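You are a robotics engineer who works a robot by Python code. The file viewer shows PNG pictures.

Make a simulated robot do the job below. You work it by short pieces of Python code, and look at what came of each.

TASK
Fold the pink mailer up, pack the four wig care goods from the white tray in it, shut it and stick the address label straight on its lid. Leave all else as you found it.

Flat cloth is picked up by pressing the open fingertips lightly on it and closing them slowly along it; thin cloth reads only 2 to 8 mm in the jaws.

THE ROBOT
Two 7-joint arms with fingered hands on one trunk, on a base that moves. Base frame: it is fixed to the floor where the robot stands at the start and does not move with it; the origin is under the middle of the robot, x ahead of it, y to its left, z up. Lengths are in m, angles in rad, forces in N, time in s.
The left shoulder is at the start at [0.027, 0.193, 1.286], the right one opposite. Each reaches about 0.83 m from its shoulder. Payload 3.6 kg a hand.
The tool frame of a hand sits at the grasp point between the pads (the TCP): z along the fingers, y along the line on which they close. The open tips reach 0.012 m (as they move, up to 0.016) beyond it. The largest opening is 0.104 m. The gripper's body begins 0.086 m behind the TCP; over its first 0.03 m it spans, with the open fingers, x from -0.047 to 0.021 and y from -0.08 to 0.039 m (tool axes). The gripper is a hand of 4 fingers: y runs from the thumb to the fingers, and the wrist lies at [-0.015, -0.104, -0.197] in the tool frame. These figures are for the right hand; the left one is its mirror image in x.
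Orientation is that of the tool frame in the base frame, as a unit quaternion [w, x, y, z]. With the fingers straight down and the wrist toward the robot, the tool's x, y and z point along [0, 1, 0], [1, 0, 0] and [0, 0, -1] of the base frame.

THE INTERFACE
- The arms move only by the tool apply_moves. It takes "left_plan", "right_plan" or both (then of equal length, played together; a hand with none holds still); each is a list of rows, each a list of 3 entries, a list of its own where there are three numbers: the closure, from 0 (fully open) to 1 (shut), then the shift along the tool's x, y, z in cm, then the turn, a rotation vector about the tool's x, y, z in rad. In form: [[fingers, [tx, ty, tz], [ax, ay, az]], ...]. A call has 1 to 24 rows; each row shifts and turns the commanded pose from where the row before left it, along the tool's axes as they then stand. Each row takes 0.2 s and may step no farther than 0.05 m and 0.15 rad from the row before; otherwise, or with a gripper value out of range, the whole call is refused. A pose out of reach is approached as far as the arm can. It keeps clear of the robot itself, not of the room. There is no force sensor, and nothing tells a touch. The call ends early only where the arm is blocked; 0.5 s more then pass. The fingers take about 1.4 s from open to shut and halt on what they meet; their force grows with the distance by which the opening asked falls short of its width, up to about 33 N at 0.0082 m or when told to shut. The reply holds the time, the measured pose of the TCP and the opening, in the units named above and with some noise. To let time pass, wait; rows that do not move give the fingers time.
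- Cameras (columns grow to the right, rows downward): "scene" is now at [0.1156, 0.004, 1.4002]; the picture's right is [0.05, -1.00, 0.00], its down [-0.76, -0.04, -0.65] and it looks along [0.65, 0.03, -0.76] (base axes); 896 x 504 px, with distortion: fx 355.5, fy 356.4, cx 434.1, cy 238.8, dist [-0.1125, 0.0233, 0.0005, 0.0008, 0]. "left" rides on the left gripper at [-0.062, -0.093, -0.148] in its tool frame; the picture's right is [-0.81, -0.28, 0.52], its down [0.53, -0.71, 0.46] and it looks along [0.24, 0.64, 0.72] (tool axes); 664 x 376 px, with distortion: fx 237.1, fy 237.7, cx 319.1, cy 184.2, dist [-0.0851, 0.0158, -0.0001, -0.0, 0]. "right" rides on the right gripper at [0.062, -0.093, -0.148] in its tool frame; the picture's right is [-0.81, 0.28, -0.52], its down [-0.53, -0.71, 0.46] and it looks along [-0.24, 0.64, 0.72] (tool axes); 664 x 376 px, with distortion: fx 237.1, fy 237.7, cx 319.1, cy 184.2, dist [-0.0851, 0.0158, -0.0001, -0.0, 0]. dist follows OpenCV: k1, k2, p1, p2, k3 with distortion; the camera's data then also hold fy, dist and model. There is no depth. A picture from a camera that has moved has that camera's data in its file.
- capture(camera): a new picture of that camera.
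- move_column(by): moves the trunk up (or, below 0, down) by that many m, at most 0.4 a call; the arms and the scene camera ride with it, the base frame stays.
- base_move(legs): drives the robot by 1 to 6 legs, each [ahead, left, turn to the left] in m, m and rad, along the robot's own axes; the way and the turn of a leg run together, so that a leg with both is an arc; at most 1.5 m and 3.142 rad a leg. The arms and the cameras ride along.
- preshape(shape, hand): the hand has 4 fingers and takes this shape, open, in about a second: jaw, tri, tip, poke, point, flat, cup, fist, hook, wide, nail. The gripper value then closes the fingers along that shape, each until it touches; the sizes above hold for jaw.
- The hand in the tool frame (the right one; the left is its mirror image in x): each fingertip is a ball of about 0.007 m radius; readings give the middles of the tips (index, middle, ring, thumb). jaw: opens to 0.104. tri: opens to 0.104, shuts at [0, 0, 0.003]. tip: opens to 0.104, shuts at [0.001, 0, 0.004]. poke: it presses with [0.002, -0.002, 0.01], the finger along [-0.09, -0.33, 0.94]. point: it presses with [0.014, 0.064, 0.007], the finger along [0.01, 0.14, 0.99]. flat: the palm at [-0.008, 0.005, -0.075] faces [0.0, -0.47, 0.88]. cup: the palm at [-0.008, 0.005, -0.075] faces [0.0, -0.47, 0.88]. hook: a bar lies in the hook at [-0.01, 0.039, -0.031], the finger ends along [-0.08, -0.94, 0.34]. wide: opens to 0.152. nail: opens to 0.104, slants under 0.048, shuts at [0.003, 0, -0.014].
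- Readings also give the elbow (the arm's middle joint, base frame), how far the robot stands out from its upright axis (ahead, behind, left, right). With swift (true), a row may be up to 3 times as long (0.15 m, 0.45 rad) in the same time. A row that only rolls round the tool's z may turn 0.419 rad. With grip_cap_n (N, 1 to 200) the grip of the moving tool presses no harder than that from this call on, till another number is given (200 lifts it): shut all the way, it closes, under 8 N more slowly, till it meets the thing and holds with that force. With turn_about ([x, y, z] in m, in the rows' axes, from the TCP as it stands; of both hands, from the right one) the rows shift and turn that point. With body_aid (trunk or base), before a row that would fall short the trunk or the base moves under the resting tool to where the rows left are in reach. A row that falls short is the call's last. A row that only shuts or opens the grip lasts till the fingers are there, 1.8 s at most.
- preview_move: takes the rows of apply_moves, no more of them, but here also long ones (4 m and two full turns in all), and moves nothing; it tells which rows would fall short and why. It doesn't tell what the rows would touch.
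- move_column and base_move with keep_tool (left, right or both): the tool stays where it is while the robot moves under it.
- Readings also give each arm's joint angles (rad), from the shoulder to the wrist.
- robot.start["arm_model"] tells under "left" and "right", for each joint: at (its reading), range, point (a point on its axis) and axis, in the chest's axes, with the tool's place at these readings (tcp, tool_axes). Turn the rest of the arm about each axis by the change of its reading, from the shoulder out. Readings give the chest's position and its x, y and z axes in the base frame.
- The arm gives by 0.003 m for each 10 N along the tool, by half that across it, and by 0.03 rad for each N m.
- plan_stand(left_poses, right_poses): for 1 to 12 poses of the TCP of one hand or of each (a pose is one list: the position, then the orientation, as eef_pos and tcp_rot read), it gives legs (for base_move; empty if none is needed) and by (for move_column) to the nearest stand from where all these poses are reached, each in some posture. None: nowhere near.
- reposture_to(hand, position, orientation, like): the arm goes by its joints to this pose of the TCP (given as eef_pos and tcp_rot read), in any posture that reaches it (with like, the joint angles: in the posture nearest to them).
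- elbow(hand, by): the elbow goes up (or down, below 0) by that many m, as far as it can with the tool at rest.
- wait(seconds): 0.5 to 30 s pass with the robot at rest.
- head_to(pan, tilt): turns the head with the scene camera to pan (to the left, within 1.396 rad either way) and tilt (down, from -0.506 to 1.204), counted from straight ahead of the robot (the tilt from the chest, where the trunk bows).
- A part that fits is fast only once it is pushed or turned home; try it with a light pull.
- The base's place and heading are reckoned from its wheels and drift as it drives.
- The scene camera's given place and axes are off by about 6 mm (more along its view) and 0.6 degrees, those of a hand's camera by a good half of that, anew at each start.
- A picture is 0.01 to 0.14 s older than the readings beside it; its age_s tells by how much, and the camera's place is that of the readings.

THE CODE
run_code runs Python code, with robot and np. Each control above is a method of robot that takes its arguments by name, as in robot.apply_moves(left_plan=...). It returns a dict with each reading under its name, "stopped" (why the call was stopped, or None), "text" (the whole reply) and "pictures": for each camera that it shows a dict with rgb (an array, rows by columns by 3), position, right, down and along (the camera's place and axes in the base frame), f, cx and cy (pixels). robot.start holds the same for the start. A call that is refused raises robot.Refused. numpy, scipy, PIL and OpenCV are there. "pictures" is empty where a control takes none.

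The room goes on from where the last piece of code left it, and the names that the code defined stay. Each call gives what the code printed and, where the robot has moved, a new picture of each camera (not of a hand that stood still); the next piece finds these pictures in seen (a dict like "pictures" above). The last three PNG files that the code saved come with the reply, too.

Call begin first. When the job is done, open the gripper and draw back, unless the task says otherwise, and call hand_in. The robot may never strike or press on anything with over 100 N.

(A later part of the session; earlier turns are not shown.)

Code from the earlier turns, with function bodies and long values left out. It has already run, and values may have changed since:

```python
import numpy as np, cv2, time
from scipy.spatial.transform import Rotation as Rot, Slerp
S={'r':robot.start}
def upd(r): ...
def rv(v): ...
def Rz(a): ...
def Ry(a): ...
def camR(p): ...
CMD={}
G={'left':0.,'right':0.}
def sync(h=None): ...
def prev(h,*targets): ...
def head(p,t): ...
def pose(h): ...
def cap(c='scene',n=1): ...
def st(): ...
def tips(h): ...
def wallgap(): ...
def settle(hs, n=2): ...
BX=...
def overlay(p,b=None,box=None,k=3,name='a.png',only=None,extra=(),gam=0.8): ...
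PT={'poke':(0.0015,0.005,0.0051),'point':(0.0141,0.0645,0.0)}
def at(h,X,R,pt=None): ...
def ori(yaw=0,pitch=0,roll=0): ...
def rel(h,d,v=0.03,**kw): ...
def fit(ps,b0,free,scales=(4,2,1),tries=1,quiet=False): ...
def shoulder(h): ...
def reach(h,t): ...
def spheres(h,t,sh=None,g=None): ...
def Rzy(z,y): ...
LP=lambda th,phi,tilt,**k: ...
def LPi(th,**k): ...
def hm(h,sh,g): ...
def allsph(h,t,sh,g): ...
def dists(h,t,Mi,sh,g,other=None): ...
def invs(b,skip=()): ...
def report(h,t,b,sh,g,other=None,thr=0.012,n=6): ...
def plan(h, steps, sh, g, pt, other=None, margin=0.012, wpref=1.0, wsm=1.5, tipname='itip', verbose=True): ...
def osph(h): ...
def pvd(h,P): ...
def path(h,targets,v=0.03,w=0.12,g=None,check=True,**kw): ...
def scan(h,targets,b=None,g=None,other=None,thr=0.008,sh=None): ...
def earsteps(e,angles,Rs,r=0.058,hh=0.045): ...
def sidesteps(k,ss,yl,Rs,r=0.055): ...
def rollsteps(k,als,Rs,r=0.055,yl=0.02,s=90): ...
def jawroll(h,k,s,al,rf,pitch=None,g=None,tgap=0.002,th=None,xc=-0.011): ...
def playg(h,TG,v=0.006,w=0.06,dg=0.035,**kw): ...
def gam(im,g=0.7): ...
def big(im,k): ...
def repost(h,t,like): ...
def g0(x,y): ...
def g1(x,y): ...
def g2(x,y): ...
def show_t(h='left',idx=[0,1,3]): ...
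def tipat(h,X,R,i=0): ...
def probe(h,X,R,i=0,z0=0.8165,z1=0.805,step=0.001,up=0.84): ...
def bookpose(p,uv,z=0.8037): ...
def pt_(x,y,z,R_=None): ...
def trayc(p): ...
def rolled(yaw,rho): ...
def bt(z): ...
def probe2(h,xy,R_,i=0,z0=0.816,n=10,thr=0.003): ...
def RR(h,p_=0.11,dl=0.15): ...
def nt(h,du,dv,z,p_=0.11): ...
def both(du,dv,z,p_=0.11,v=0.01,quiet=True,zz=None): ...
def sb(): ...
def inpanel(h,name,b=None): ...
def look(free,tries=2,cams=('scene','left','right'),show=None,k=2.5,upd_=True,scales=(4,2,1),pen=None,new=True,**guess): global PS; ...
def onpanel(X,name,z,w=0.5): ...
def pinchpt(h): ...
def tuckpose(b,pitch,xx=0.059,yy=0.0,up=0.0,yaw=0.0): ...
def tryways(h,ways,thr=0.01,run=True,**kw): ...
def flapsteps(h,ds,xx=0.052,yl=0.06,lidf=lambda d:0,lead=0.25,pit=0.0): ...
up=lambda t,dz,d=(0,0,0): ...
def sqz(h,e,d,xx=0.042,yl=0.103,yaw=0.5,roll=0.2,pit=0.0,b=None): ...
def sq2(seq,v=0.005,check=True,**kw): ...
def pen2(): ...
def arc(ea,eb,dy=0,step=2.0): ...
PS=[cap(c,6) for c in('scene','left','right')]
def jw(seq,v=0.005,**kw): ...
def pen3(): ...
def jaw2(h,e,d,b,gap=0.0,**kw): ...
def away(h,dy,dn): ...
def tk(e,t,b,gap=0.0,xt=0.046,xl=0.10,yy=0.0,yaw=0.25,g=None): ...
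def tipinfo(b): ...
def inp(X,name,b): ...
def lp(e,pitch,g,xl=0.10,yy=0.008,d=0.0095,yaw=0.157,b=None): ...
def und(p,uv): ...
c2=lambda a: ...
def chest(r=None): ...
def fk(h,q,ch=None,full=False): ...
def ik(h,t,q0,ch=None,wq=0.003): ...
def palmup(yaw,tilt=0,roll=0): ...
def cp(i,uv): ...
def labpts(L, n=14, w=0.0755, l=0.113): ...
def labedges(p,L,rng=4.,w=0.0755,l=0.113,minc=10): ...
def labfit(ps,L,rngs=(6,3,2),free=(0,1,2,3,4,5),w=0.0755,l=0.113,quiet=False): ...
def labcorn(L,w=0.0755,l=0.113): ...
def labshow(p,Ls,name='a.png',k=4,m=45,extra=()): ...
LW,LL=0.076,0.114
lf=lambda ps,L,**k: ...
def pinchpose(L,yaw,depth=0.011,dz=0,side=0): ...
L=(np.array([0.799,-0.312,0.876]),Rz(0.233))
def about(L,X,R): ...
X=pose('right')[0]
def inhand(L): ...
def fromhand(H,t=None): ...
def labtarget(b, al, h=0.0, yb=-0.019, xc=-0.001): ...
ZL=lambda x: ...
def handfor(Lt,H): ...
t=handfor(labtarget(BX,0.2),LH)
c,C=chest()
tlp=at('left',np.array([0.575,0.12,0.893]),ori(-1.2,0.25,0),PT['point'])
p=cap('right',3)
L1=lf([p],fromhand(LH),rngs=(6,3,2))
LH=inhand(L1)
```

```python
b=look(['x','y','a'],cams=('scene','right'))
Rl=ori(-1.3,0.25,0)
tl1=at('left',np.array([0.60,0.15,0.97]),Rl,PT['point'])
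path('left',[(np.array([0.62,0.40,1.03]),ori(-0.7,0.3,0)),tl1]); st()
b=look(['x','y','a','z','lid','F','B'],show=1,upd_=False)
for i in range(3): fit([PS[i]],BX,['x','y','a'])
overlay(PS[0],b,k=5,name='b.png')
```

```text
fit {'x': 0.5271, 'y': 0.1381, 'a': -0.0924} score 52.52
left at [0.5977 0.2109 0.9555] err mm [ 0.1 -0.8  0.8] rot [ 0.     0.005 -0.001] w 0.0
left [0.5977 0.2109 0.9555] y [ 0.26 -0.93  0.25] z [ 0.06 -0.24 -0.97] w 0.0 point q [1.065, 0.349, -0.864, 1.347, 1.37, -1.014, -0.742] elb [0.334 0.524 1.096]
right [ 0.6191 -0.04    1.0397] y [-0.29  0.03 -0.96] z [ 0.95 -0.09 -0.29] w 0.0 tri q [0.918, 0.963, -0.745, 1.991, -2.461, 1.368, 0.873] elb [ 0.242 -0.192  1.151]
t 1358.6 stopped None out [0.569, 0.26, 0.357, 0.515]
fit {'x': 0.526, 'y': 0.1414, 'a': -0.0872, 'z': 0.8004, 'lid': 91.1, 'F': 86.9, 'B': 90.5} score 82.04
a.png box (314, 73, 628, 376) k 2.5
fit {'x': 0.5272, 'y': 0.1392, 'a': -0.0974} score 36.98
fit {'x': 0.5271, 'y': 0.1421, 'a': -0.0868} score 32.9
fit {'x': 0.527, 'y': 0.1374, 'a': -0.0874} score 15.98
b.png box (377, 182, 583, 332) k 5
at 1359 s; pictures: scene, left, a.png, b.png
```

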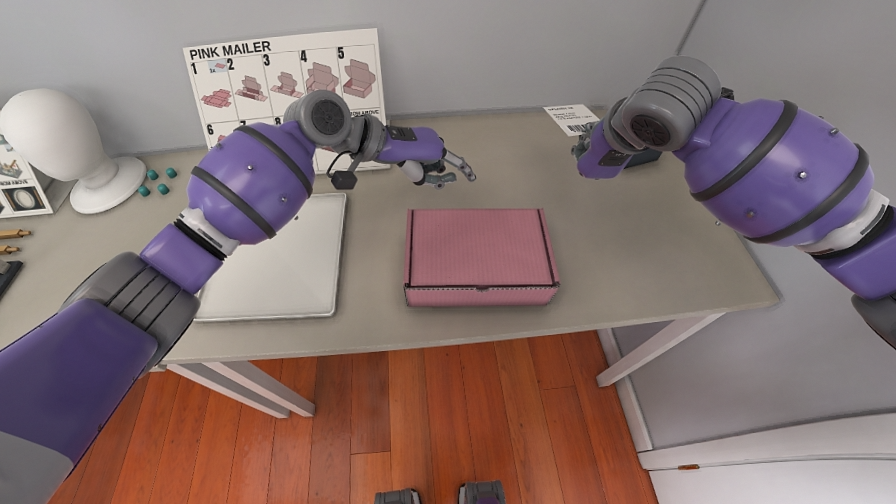

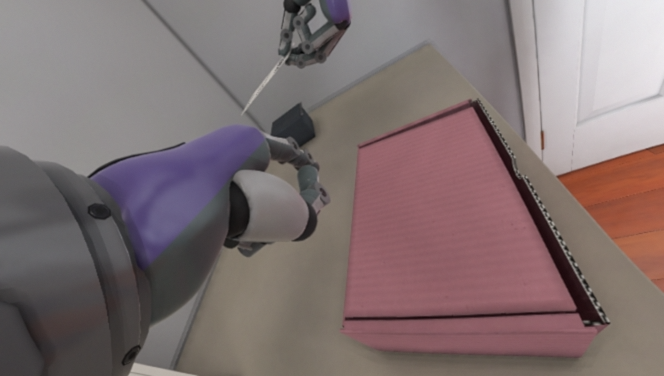

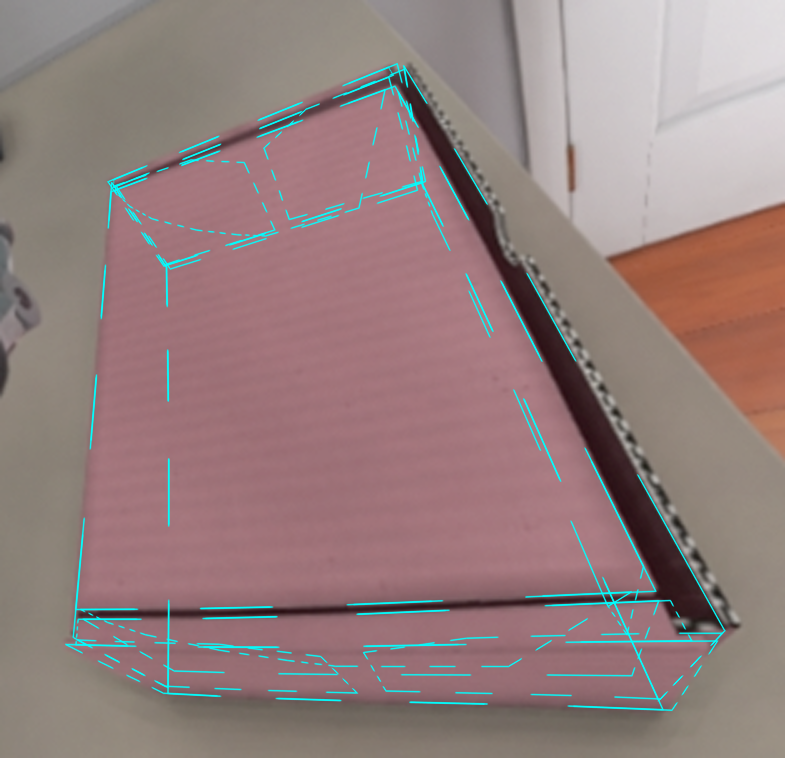

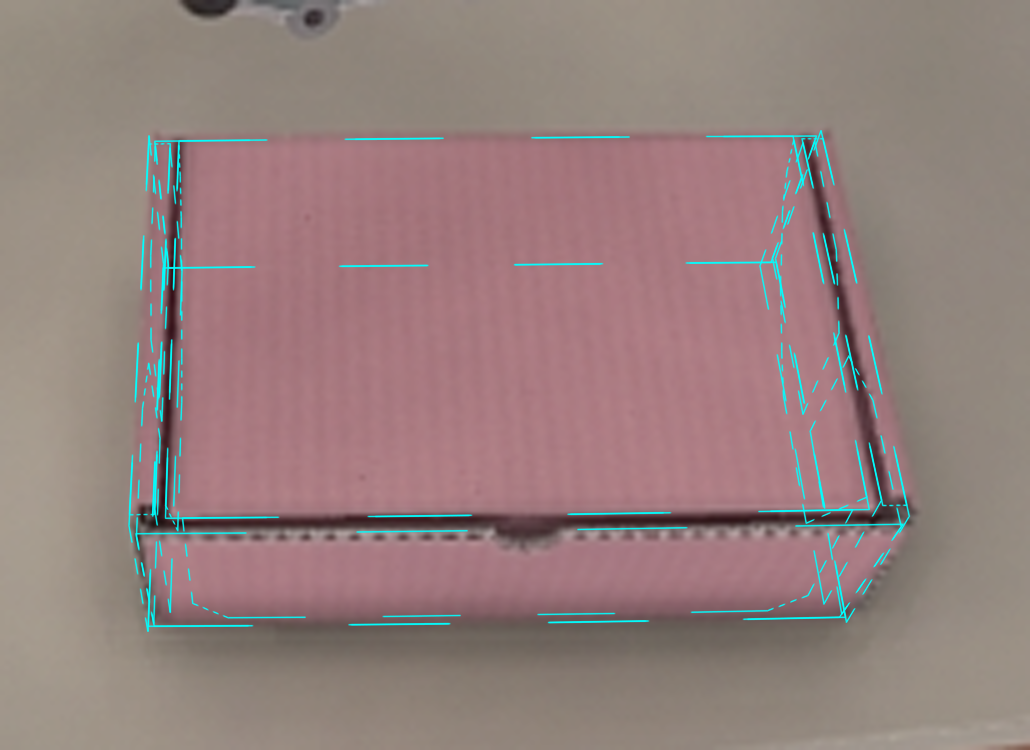

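```python
BX.update(x=0.5267,y=0.140,a=-0.088,lid=91,B=90.7,F=86.5)
AL=0.30
th=handfor(labtarget(BX,AL,0.03),LH); print(th[0])
w=[(np.array([0.52,-0.03,0.975]),th[1]),th]
print(prev('right',*w,handfor(labtarget(BX,AL,0.0),LH)))
path('right',w,v=0.02,w=0.08); settle(['right'],2); st()
PS=[cap(c,3) for c in('scene','left','right')]
L1=lf([PS[2]],fromhand(LH),rngs=(6,3,2)); LH=inhand(L1)
Lt=labtarget(BX,0.03*-1,0); 
labshow(PS[2],[L1,Lt],'a.png',k=3,m=70); labshow(PS[1],[L1,Lt],'b.png',k=3,m=70); labshow(PS[0],[L1,Lt],'c.png',k=5,m=60)
```

```text
[0.4795 0.124  0.9437]
every row is in reach
right fingertips at the last pose, as now bent (base frame): [[0.429, 0.243, 0.907], [0.427, 0.261, 0.907], [0.366, 0.272, 0.944], [0.431, 0.252, 0.918]]
right at [0.4787 0.1246 0.9428] err mm [-0.8  0.6 -0.9] rot [-0.002 -0.003 -0.003] w 0.0
left [0.5976 0.2108 0.9554] y [ 0.26 -0.93  0.25] z [ 0.06 -0.24 -0.97] w 0.0 point q [1.065, 0.351, -0.864, 1.353, 1.368, -1.014, -0.738] elb [0.337 0.524 1.097]
right [0.4787 0.1243 0.9426] y [-0.36  0.1  -0.93] z [ 0.91 -0.19 -0.38] w 0.0 tri q [0.881, 0.642, -1.243, 2.238, -2.862, 1.737, 1.517] elb [ 0.269 -0.112  1.077]
t 1363.0 stopped None out [0.569, 0.26, 0.358, 0.427]
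label c [0.5283 0.1229 0.9294] yaw/pitch(down)/roll [-0.052  0.285  0.027] n [39] med res 0.03
at 1363 s; pictures: scene, right, a.png, b.png, c.png
```

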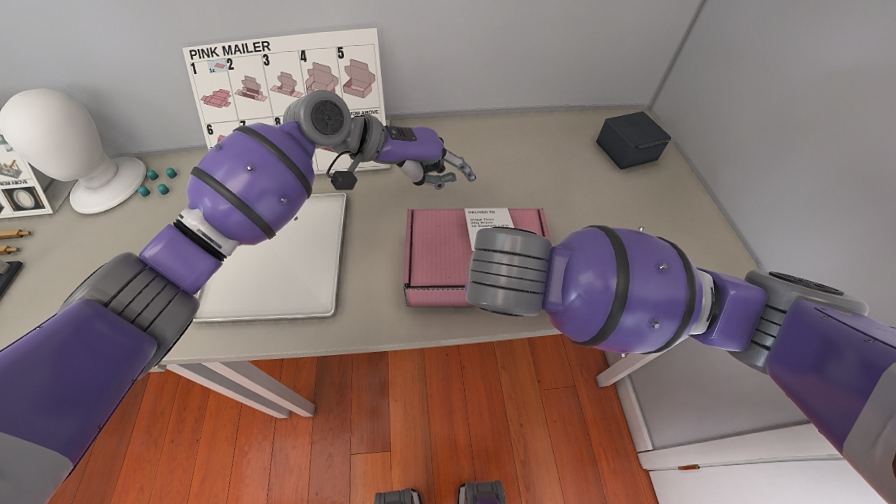

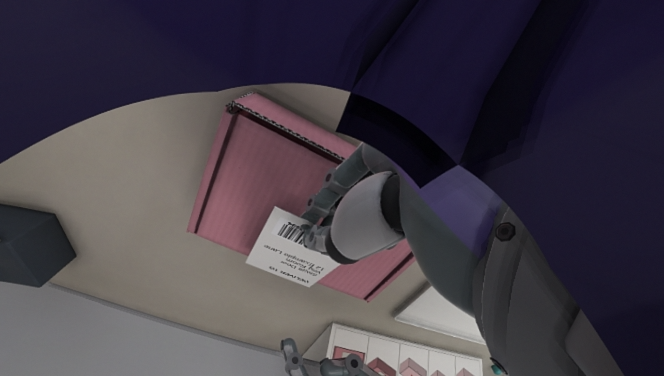

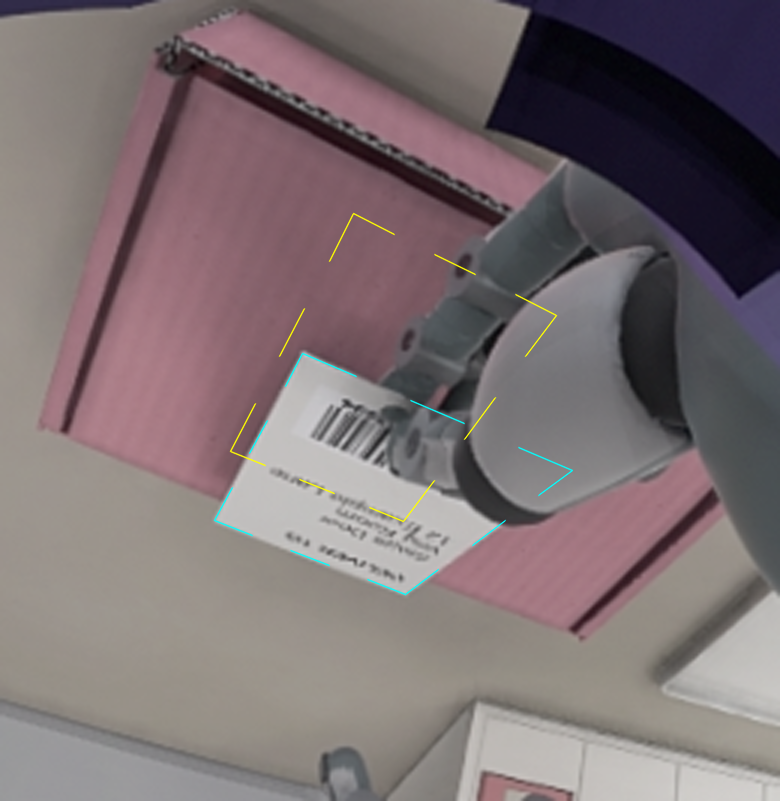

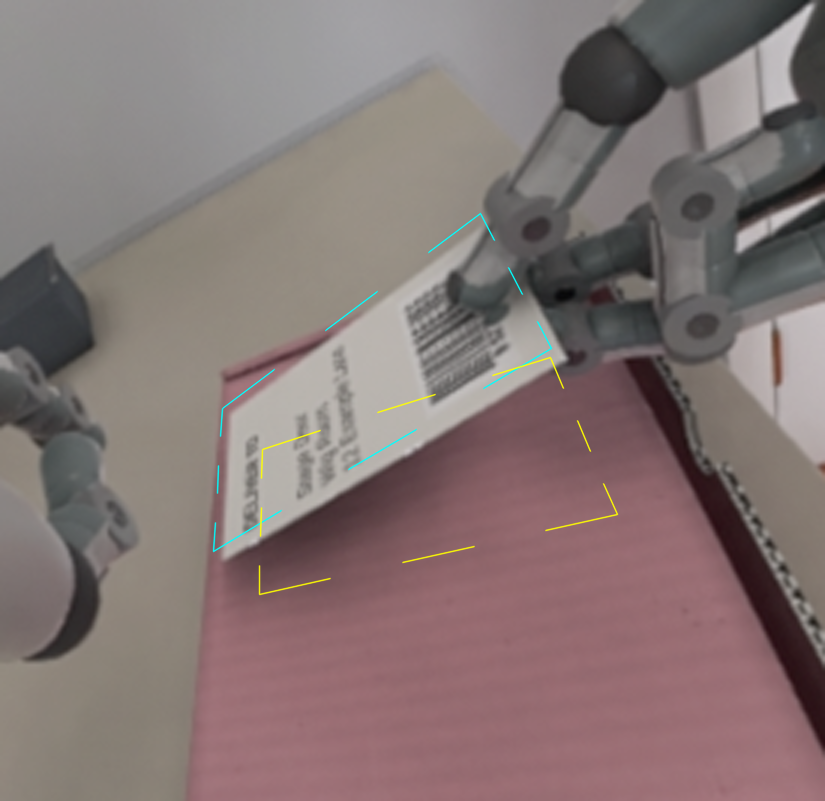

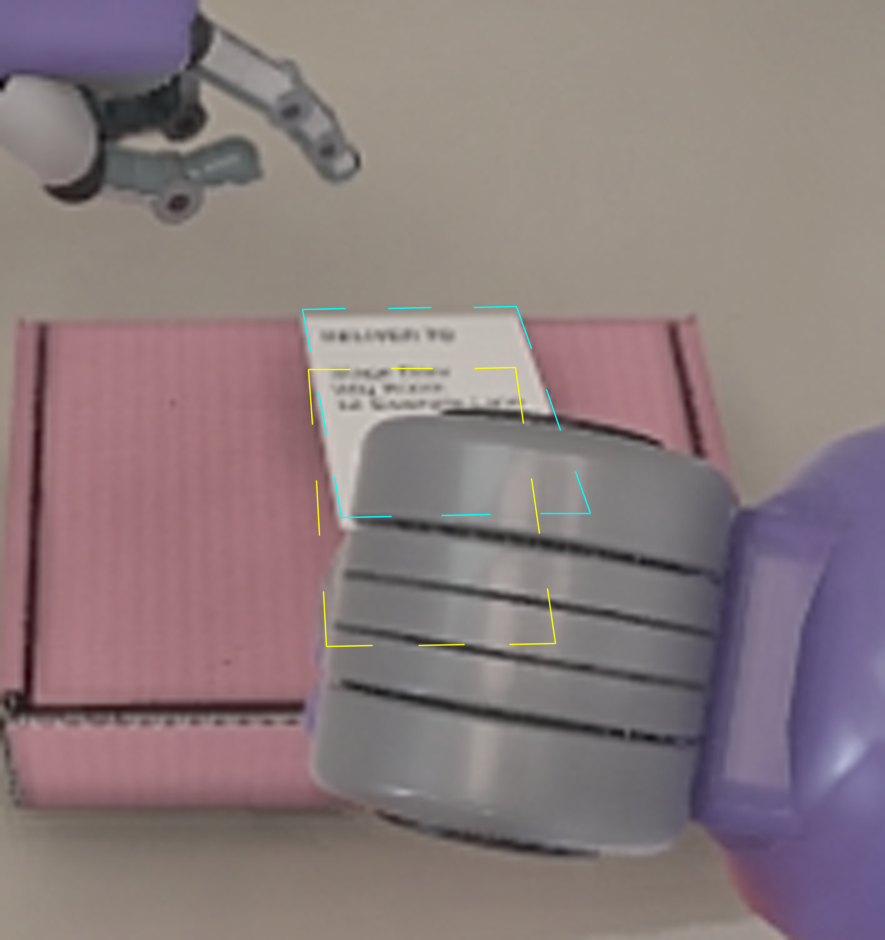

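```python
rel('right',[0,0,0.015])
r=upd(robot.base_move(legs=[[-0.07,0.08,0]],keep_tool='both')); print(r['stopped']); sync(); st(); print(reach('left',pose('left')),reach('right',pose('right')))
head(-0.25,0.9)
PS=[cap(c,3) for c in('scene','left','right')]
L1=lf([PS[2]],fromhand(LH),rngs=(6,3,2)); LH=inhand(L1); print(LH)
for i in range(3): fit([PS[i]],BX,['x','y','a'])
```

```text
right at [0.4791 0.124  0.958 ] err mm [ 0.4 -0.4  0.3] rot [ 0.001 -0.     0.004] w 0.0
None
left [0.599  0.2107 0.9568] y [ 0.26 -0.93  0.25] z [ 0.06 -0.24 -0.97] w 0.0 point q [1.295, -0.04, -0.838, 0.66, 1.424, -0.976, -1.031] elb [0.312 0.482 1.148]
right [0.4815 0.1242 0.9581] y [-0.36  0.1  -0.93] z [ 0.91 -0.19 -0.37] w 0.0 tri q [0.998, 0.852, -1.161, 2.107, -2.649, 1.48, 1.365] elb [ 0.195 -0.086  1.13 ]
t 1366.5 stopped None out [0.638, 0.26, 0.26, 0.481]
0.587411456081666 0.34958411585503446
label c [0.5297 0.1234 0.9426] yaw/pitch(down)/roll [-0.049  0.282  0.03 ] n [40] med res 0.04
(array([-0.0093, -0.0034,  0.0496]), array([[-0.152 , -0.9876, -0.0382],
       [-0.0934,  0.0528, -0.9942],
       [ 0.984 , -0.1476, -0.1002]]))
fit {'x': 0.5268, 'y': 0.1399, 'a': -0.0929} score 28.69
fit {'x': 0.5281, 'y': 0.1406, 'a': -0.0888} score 21.05
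fit {'x': 0.5293, 'y': 0.1379, 'a': -0.0897} score 23.81
at 1368 s; pictures: scene, right
```

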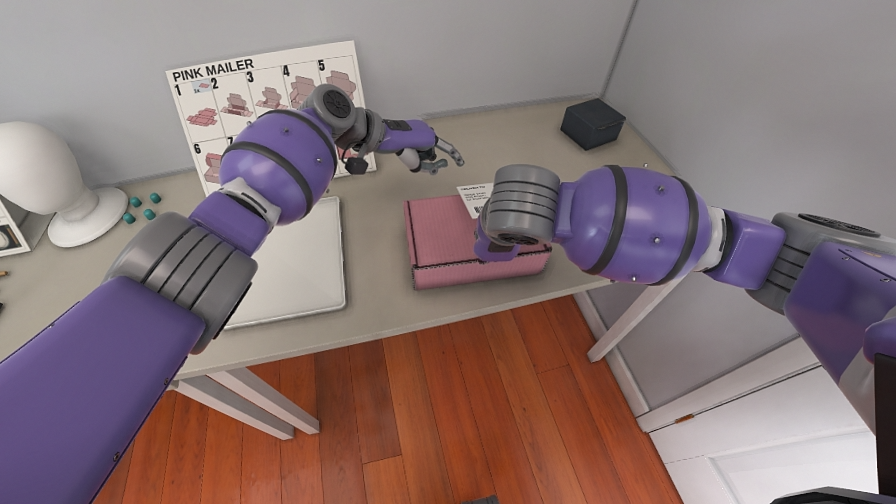

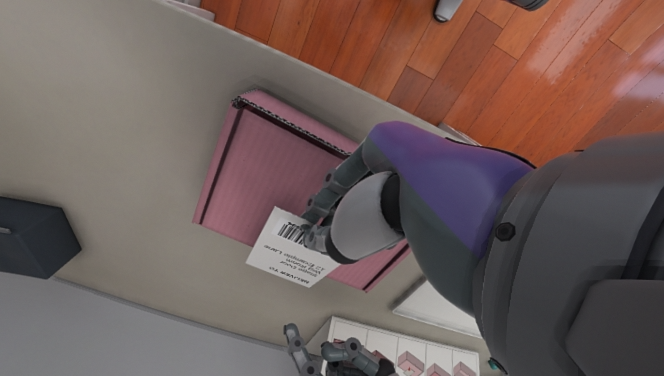

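```python
def inbox(L,b):
    Rb=Rz(b['a']); return (Rb.T@(L[0]-[b['x'],b['y'],0]),Rb.T@L[1])
def frombox(L,b):
    Rb=Rz(b['a']); return (Rb@L[0]+[b['x'],b['y'],0],Rb@L[1])
def meas(Lg,cams=('left','right'),show=True,rngs=(7,4,2)):
    out={}
    for c in cams:
        p=cap(c,3); b=fit([p],BX,['x','y','a'],scales=(2,1),quiet=True); L=lf([p],Lg,rngs=rngs,quiet=True); Lb=inbox(L,b)
        cn=labcorn(Lb,LW,LL); cn[:,2]-=ZL(cn[:,0])
        print(c,'box',np.round([b['x'],b['y'],b['a']],4),'ypr',np.round(Rot.from_matrix(Lb[1]).as_euler('ZYX'),3),'centre',np.round(Lb[0][:2]*1000,1),'corners NR,NL,FL,FR mm',np.round(cn*1000,1).tolist())
        out[c]=(p,b,L,Lb)
        if show: labshow(p,[L,labtarget(b,-0.03,0)],{'right':'a.png','left':'b.png','scene':'c.png'}[c],k=3,m=70)
    return out
B0=dict(x=0,y=0,a=0)
def servo(M,al,h,wts={'right':0.6,'left':0.4}):
    Lm=(sum(w*M[c][3][0] for c,w in wts.items()),Rot.from_matrix([M[c][3][1] for c in wts]).mean(list(wts.values())).as_matrix())
    La=frombox(Lm,BX); Lt=labtarget(BX,al,h); dR=Lt[1]@La[1].T; P,R=CMD['right']
    return (Lt[0]+dR@(P-La[0]),dR@R)
BX.update(x=0.5285,y=0.1393,a=-0.089)
M=meas(fromhand(LH),show=False)
t=servo(M,AL,0.008); print(t[0],CMD['right'][0])
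path('right',[t],v=0.01,w=0.04)
M=meas(fromhand(LH)); LH=inhand(M['right'][2])
```

```text
left box [ 0.5281  0.1406 -0.0888] ypr [0.033 0.287 0.021] centre [  2.3 -15.4] corners NR,NL,FL,FR mm [[-51.3, -55.2, 78.5], [-53.3, 20.8, 80.0], [55.9, 24.3, 44.4], [58.0, -51.6, 42.9]]
right box [ 0.5293  0.1379 -0.0895] ypr [0.041 0.282 0.029] centre [  1.7 -14.3] corners NR,NL,FL,FR mm [[-51.7, -54.6, 78.8], [-54.2, 21.4, 81.0], [55.2, 25.9, 46.0], [57.7, -50.1, 43.8]]
[0.481  0.1218 0.9234] [0.4815 0.1242 0.9581]
right at [0.4804 0.1225 0.9244] err mm [-0.6  0.7  1. ] rot [-0.    -0.002  0.002] w 0.0
left box [ 0.528   0.1406 -0.0894] ypr [-0.011  0.3   -0.023] centre [  1.7 -20. ] corners NR,NL,FL,FR mm [[-52.9, -57.4, 46.8], [-52.6, 18.6, 45.2], [56.3, 17.4, 8.2], [56.0, -58.6, 9.9]]
right box [ 0.5294  0.1367 -0.0915] ypr [-0.003  0.297 -0.013] centre [ -0.1 -18.9] corners NR,NL,FL,FR mm [[-54.5, -56.7, 48.0], [-54.6, 19.3, 47.0], [54.4, 19.0, 10.4], [54.5, -57.0, 11.4]]
at 1369 s; pictures: scene, right, b.png, a.png
```

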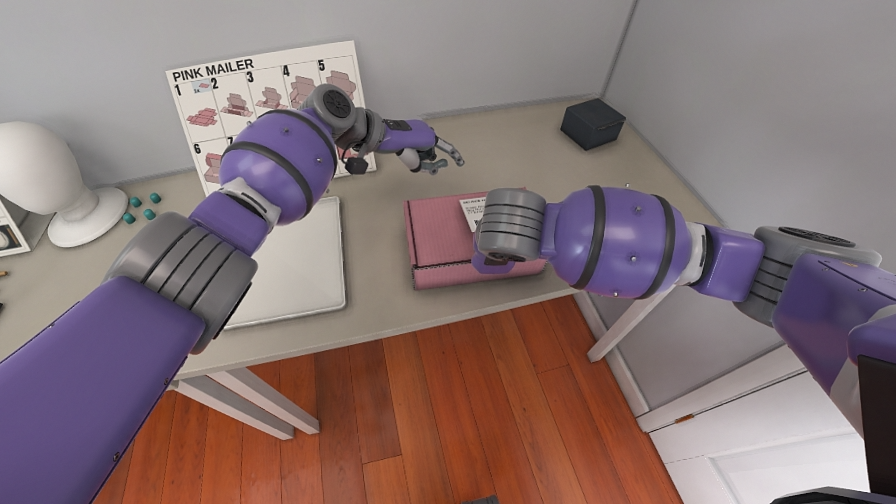

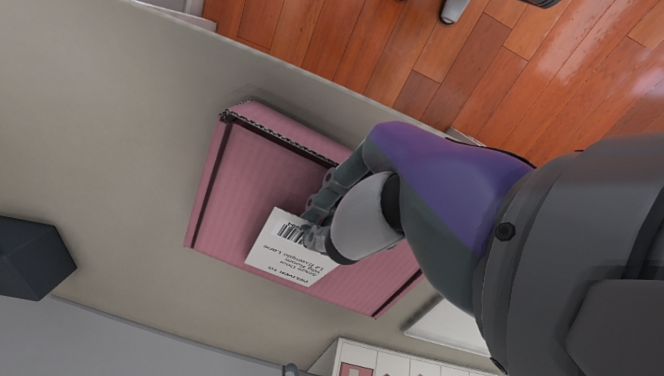

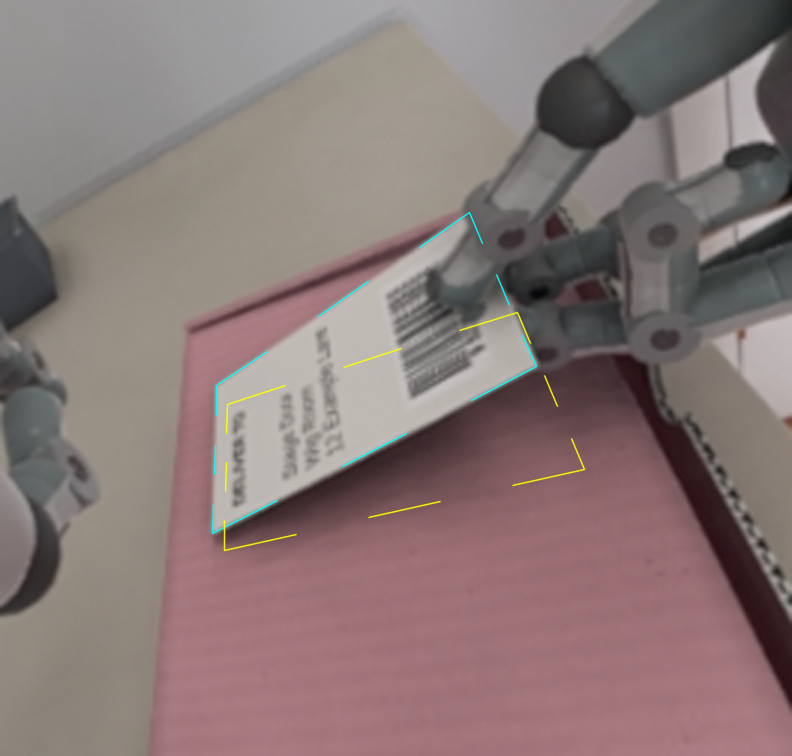

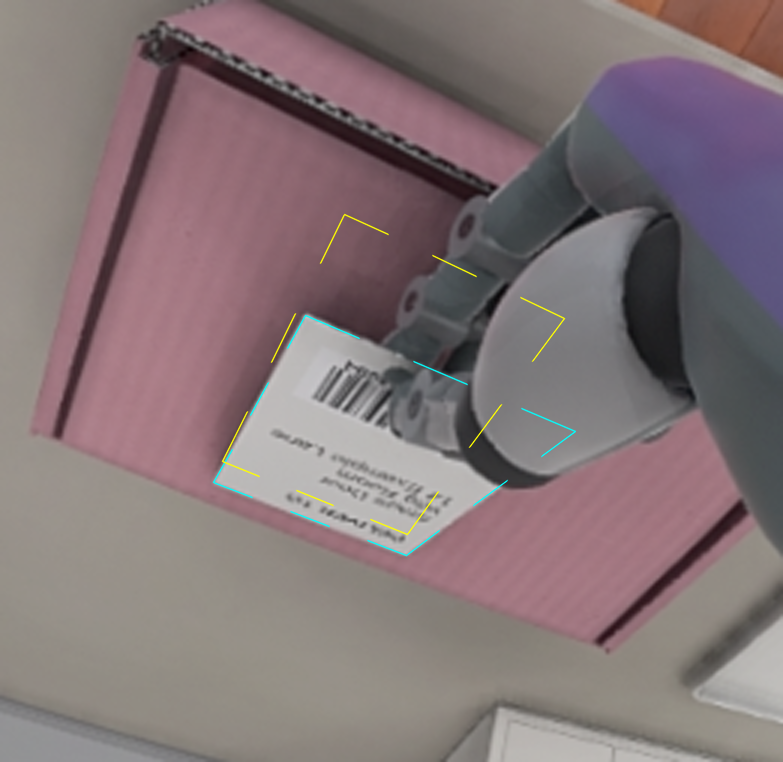

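```python
def boxpt(x,y,dz=0): 
    X=Rz(BX['a'])@[x,y,0]+[BX['x'],BX['y'],0]; X[2]=ZL(x)+dz; return X
PT['ptc']=(0.014,0.0635,0.0005)
sr=allsph('right',(pose('right')[0]-[0,0,0.009],pose('right')[1]),'jaw',0.85)
for yaw in(-0.9,-1.1,-1.3):
    for pit in(0.25,0.4):
        t=at('left',boxpt(0.048,-0.019,0.011),ori(yaw,pit,0),PT['ptc']); sl=allsph('left',t,'point',G['left'])
        d=np.linalg.norm(sl[:,None,:3]-sr[None,:,:3],axis=2)-sl[:,3:]-sr[:,3]
        print(yaw,pit,'reach %.3f'%reach('left',t),'gap %.3f'%d.min(),'lowest',np.round(np.sort(sl[:,2]-sl[:,3])[[0,5,10]],3))
print(G,S['r']['left_fingertips'])
```

```text
-0.9 0.25 reach 0.543 gap 0.025 lowest [0.884 0.9   0.903]
-0.9 0.4 reach 0.543 gap 0.034 lowest [0.884 0.893 0.896]
-1.1 0.25 reach 0.567 gap 0.050 lowest [0.884 0.9   0.903]
-1.1 0.4 reach 0.569 gap 0.049 lowest [0.884 0.893 0.896]
-1.3 0.25 reach 0.599 gap 0.061 lowest [0.884 0.9   0.903]
-1.3 0.4 reach 0.603 gap 0.061 lowest [0.884 0.893 0.896]
{'left': 0.0, 'right': 1.0} [[-0.0141, 0.0631, 0.0001], [0.0096, -0.0071, -0.0578], [0.0251, -0.0105, -0.062], [-0.0187, 0.0305, -0.0269]]
at 1369 s; pictures: none, as the robot has not moved
```

```python
Rl=ori(-1.1,0.3,0)
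lpin=lambda x,y,dz:at('left',boxpt(x,y,dz),Rl,PT['ptc'])
path('left',[lpin(0.05,-0.015,0.07),lpin(0.049,-0.019,0.045)],v=0.02); settle(['left'],1)
_lt=labtarget
labtarget=lambda b,al,h=0.0,yb=-0.019,xc=0.001:_lt(b,al,h,yb,xc)
M=meas(fromhand(LH),show=False)
t=servo(M,AL,0.003); print(t[0],CMD['right'][0])
path('right',[t],v=0.004,w=0.03)
M=meas(fromhand(LH)); LH=inhand(M['right'][2])
```

```text
left at [0.562  0.1753 0.908 ] err mm [ 1.5 -1.3 -0.3] rot [-0.001 -0.002 -0.004] w 0.0
left box [ 0.528   0.1413 -0.0866] ypr [-0.01   0.301 -0.019] centre [  1.  -19.2] corners NR,NL,FL,FR mm [[-53.6, -56.7, 45.9], [-53.2, 19.3, 44.5], [55.6, 18.2, 7.5], [55.3, -57.8, 8.9]]
right box [ 0.5289  0.1367 -0.0889] ypr [-0.005  0.297 -0.012] centre [  0.2 -18.7] corners NR,NL,FL,FR mm [[-54.3, -56.5, 48.0], [-54.2, 19.5, 47.1], [54.8, 19.0, 10.4], [54.7, -57.0, 11.3]]
[0.484  0.1211 0.9167] [0.481  0.1218 0.9234]
right at [0.484  0.1205 0.9153] err mm [-0.  -0.6 -1.4] rot [0.001 0.005 0.005] w 0.0
left box [ 0.528   0.1415 -0.0897] ypr [-0.003  0.304 -0.005] centre [  4.9 -20.5] corners NR,NL,FL,FR mm [[-49.6, -58.3, 37.7], [-49.4, 17.7, 37.4], [59.3, 17.4, -0.0], [59.2, -58.6, 0.3]]
right box [ 0.5294  0.1368 -0.0908] ypr [0.002 0.301 0.003] centre [  3.6 -19.6] corners NR,NL,FL,FR mm [[-50.8, -57.7, 39.9], [-50.9, 18.3, 40.2], [58.0, 18.5, 3.1], [58.1, -57.5, 2.9]]
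at 1371 s; pictures: scene, right, left, b.png, a.png
```

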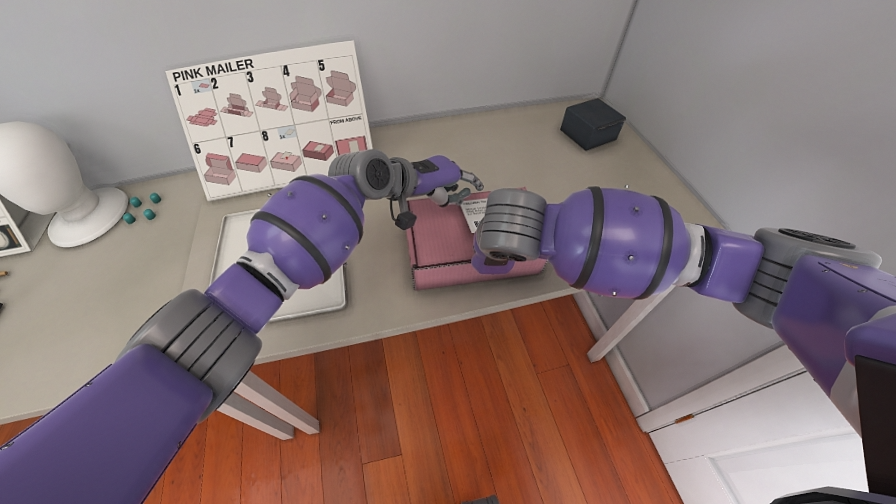

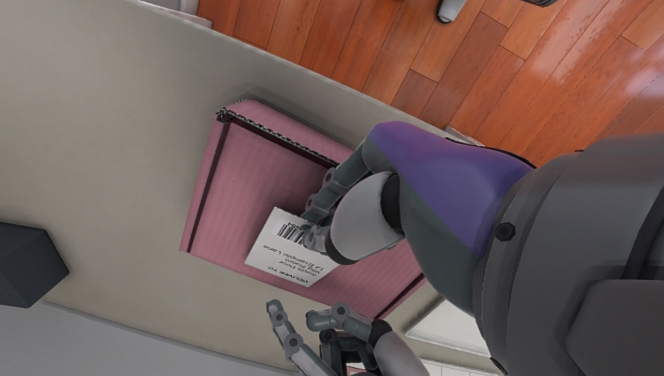

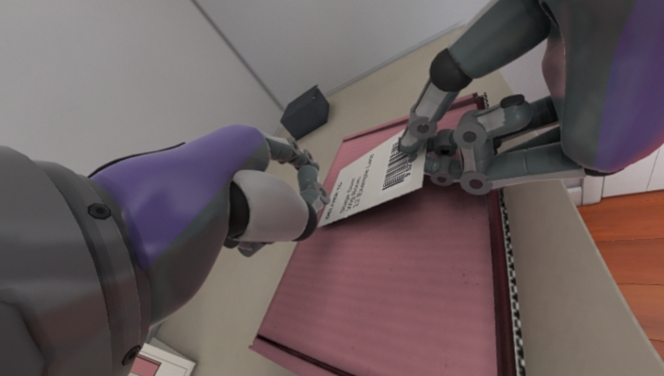

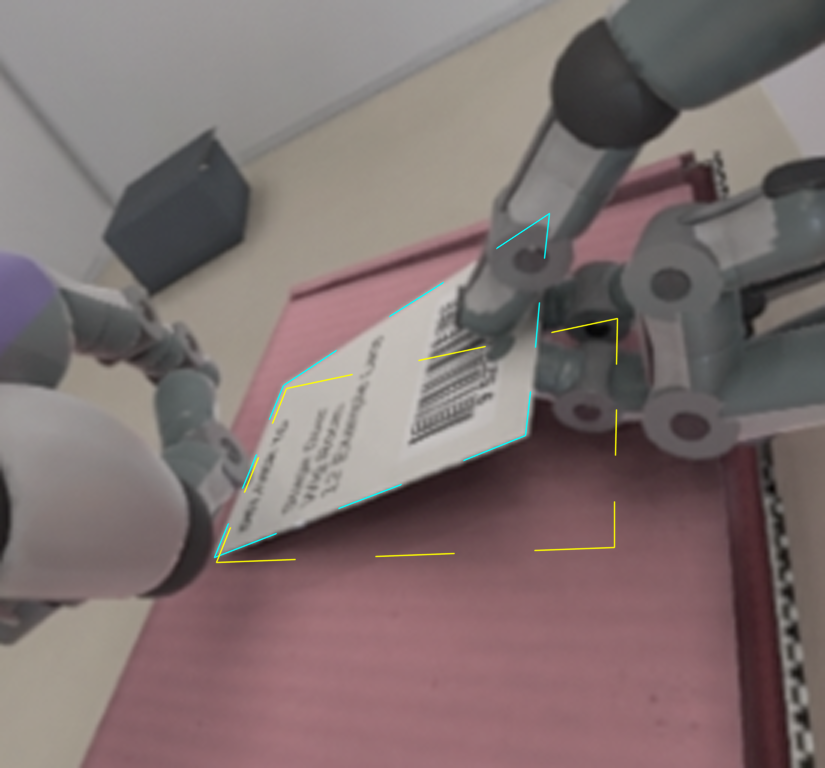

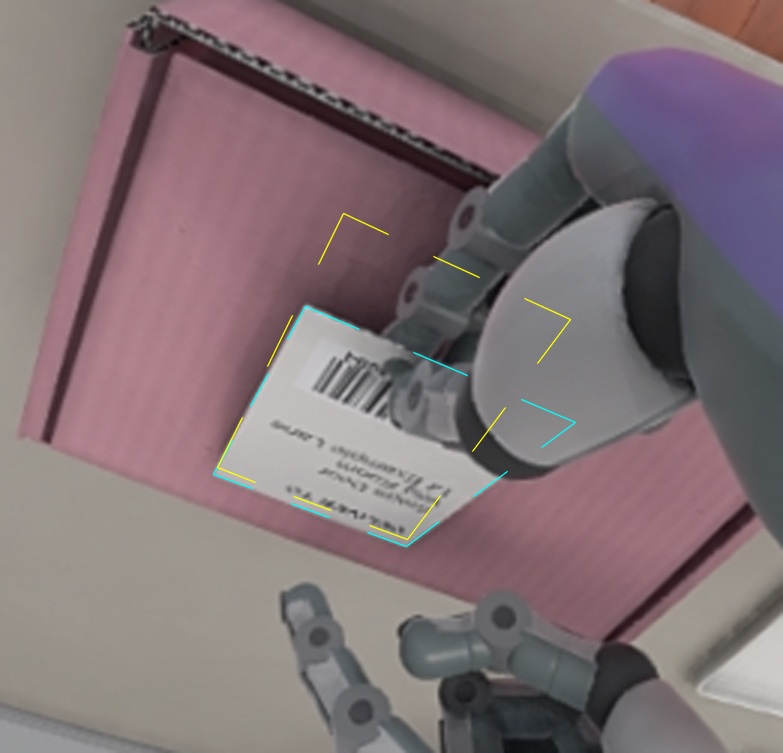

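```python
def farh(H):
    return np.round(labcorn(H,LW,LL)[2:].mean(0)*1000,1)
print(farh(LH))
for i in range(3):
    rel('right',[-0.0003,0.0003,-0.0012])
    p=cap('right',2); L1=lf([p],fromhand(LH),rngs=(3,2),quiet=True)
    Pc,Rc_=p['position'],camR(p); 
    H=inhand(L1); print(i,'far edge in hand',farh(H),'in cam',np.round((labcorn(L1,LW,LL)[2:].mean(0)-Pc)@Rc_*1000,1),'z above lid',round((labcorn(L1,LW,LL)[2:,2].mean()-ZL(0.058))*1000,1))
    if farh(H)[1]<farh(LH)[1]-0.9: break
M=meas(fromhand(H))
```

```text
[-15.4 -11.4 104.5]
right at [0.4828 0.1209 0.9165] err mm [-1.  -0.6  1. ] rot [0.003 0.006 0.004] w 0.0
0 far edge in hand [-16.2 -10.6 106.2] in cam [-46.6  99.5 253.3] z above lid 2.7
right at [0.4829 0.1211 0.9142] err mm [-0.5 -0.6 -0.1] rot [0.003 0.006 0.004] w 0.0
1 far edge in hand [-16.6 -12.1 105.7] in cam [-46.8 100.3 252.4] z above lid 1.9
right at [0.4822 0.1227 0.9138] err mm [-0.9  0.7  0.7] rot [0.003 0.006 0.004] w 0.0
2 far edge in hand [-14.4 -13.4 105.9] in cam [-47.5 100.7 251.3] z above lid 2.6
left box [ 0.5279  0.1415 -0.091 ] ypr [-0.009  0.273 -0.004] centre [  4.3 -19. ] corners NR,NL,FL,FR mm [[-50.9, -56.5, 34.5], [-50.3, 19.5, 34.1], [59.5, 18.6, 0.1], [58.9, -57.4, 0.4]]
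right box [ 0.529   0.1365 -0.0899] ypr [-0.004  0.268  0.001] centre [  3.3 -18.2] corners NR,NL,FL,FR mm [[-51.8, -56.0, 36.1], [-51.5, 20.0, 36.2], [58.4, 19.6, 2.7], [58.1, -56.4, 2.6]]
at 1373 s; pictures: scene, right, b.png, a.png
```

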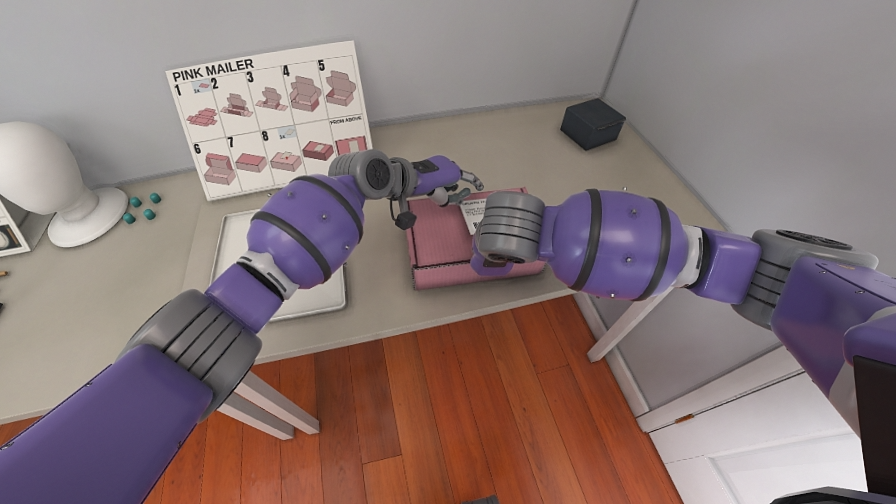

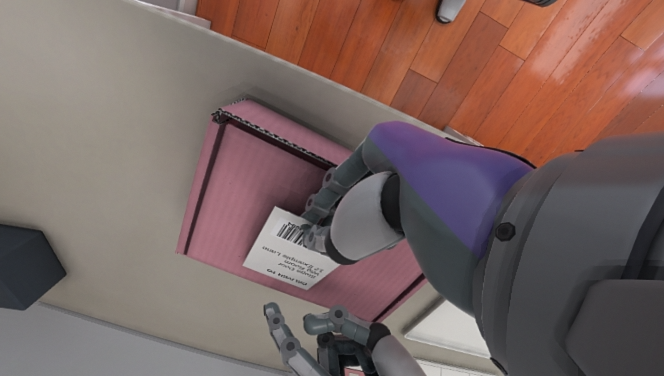

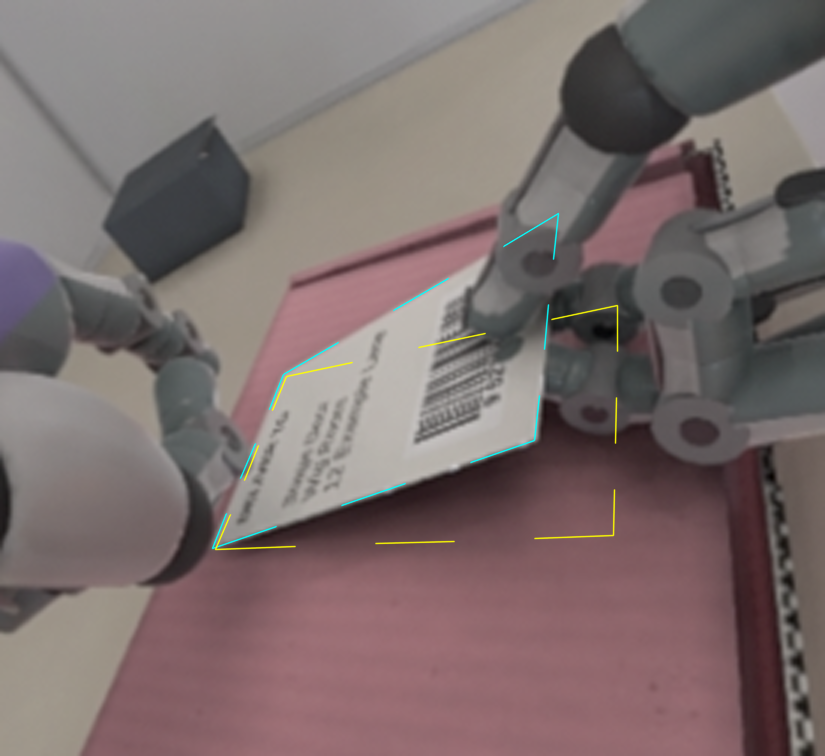

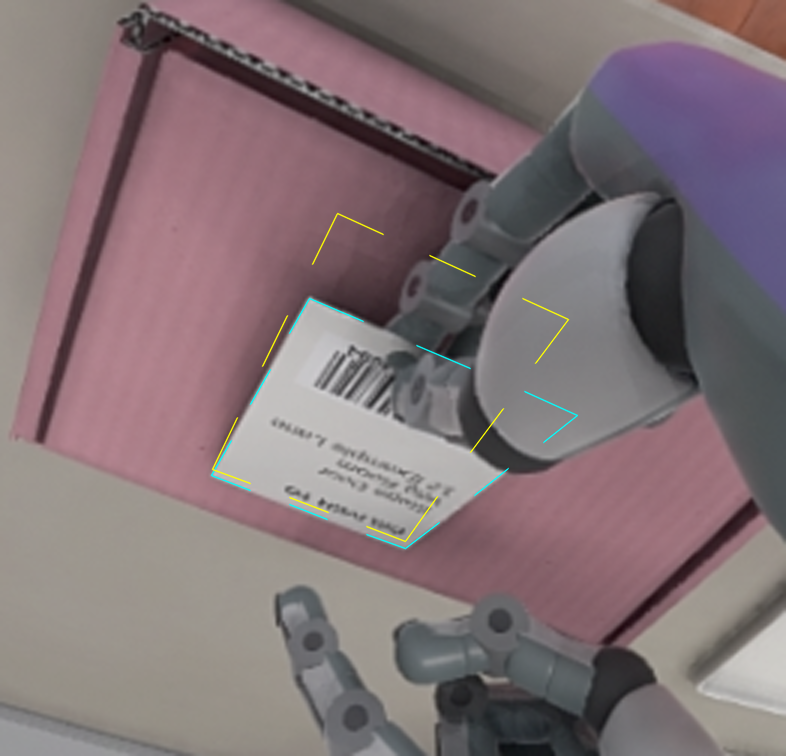

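```python
path('left',[lpin(0.048,-0.019,0.018)],v=0.008); 
def ltip(): return np.round(inbox((tips('left')[0],np.eye(3)),BX)[0]*1000-[0,0,ZL(0.048)*1000],1)
print(ltip())
for dz in (0.015,0.013,0.0115,0.010,0.0085):
    path('left',[lpin(0.048,-0.019,dz)]); print(dz,ltip(),S['r']['left_fingertips'][0])
M=meas(frombox(M['right'][3],BX))
```

```text
left at [0.5584 0.1789 0.8813] err mm [-1.1  2.3  0. ] rot [ 0.    -0.     0.004] w 0.0
[ 46.6 -16.4  18.3]
left at [0.5587 0.1781 0.8775] err mm [-0.8  1.4 -0.8] rot [-0.     0.002  0.005] w 0.0
0.015 [ 47.1 -17.1  14.5] [-0.0141, 0.0631, 0.0001]
left at [0.5586 0.1779 0.8763] err mm [-0.9  1.3  0. ] rot [ 0.    -0.     0.004] w 0.0
0.013 [ 46.9 -17.4  13.3] [-0.0141, 0.0631, 0.0001]
left at [0.5598 0.1794 0.8742] err mm [ 0.3  2.8 -0.6] rot [-0.002 -0.002  0.007] w 0.0
0.0115 [ 48.  -15.7  11.3] [-0.0141, 0.0631, 0.0001]
left at [0.5596 0.1786 0.8734] err mm [0.1 1.9 0.1] rot [-0.004 -0.     0.006] w 0.0959
0.01 [ 47.3 -16.3  11.5] [-0.0145, 0.0629, -0.0009]
left at [0.5584 0.1773 0.8739] err mm [-1.2  0.6  2.1] rot [-0.006 -0.001  0.004] w 0.0
0.0085 [ 47.4 -17.4  12.3] [-0.0132, 0.0633, -0.0009]
left box [ 0.5289  0.1401 -0.0706] ypr [-0.039  0.268 -0.006] centre [  2.9 -19.9] corners NR,NL,FL,FR mm [[-53.5, -55.8, 33.7], [-50.6, 20.2, 33.1], [59.2, 15.9, -0.3], [56.4, -60.1, 0.2]]
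right box [ 0.529   0.1365 -0.0909] ypr [-0.014  0.267  0.003] centre [  3.1 -19.2] corners NR,NL,FL,FR mm [[-52.4, -56.5, 35.9], [-51.3, 19.5, 36.1], [58.7, 18.0, 2.7], [57.5, -58.0, 2.5]]
at 1377 s; pictures: scene, left, b.png, a.png
```

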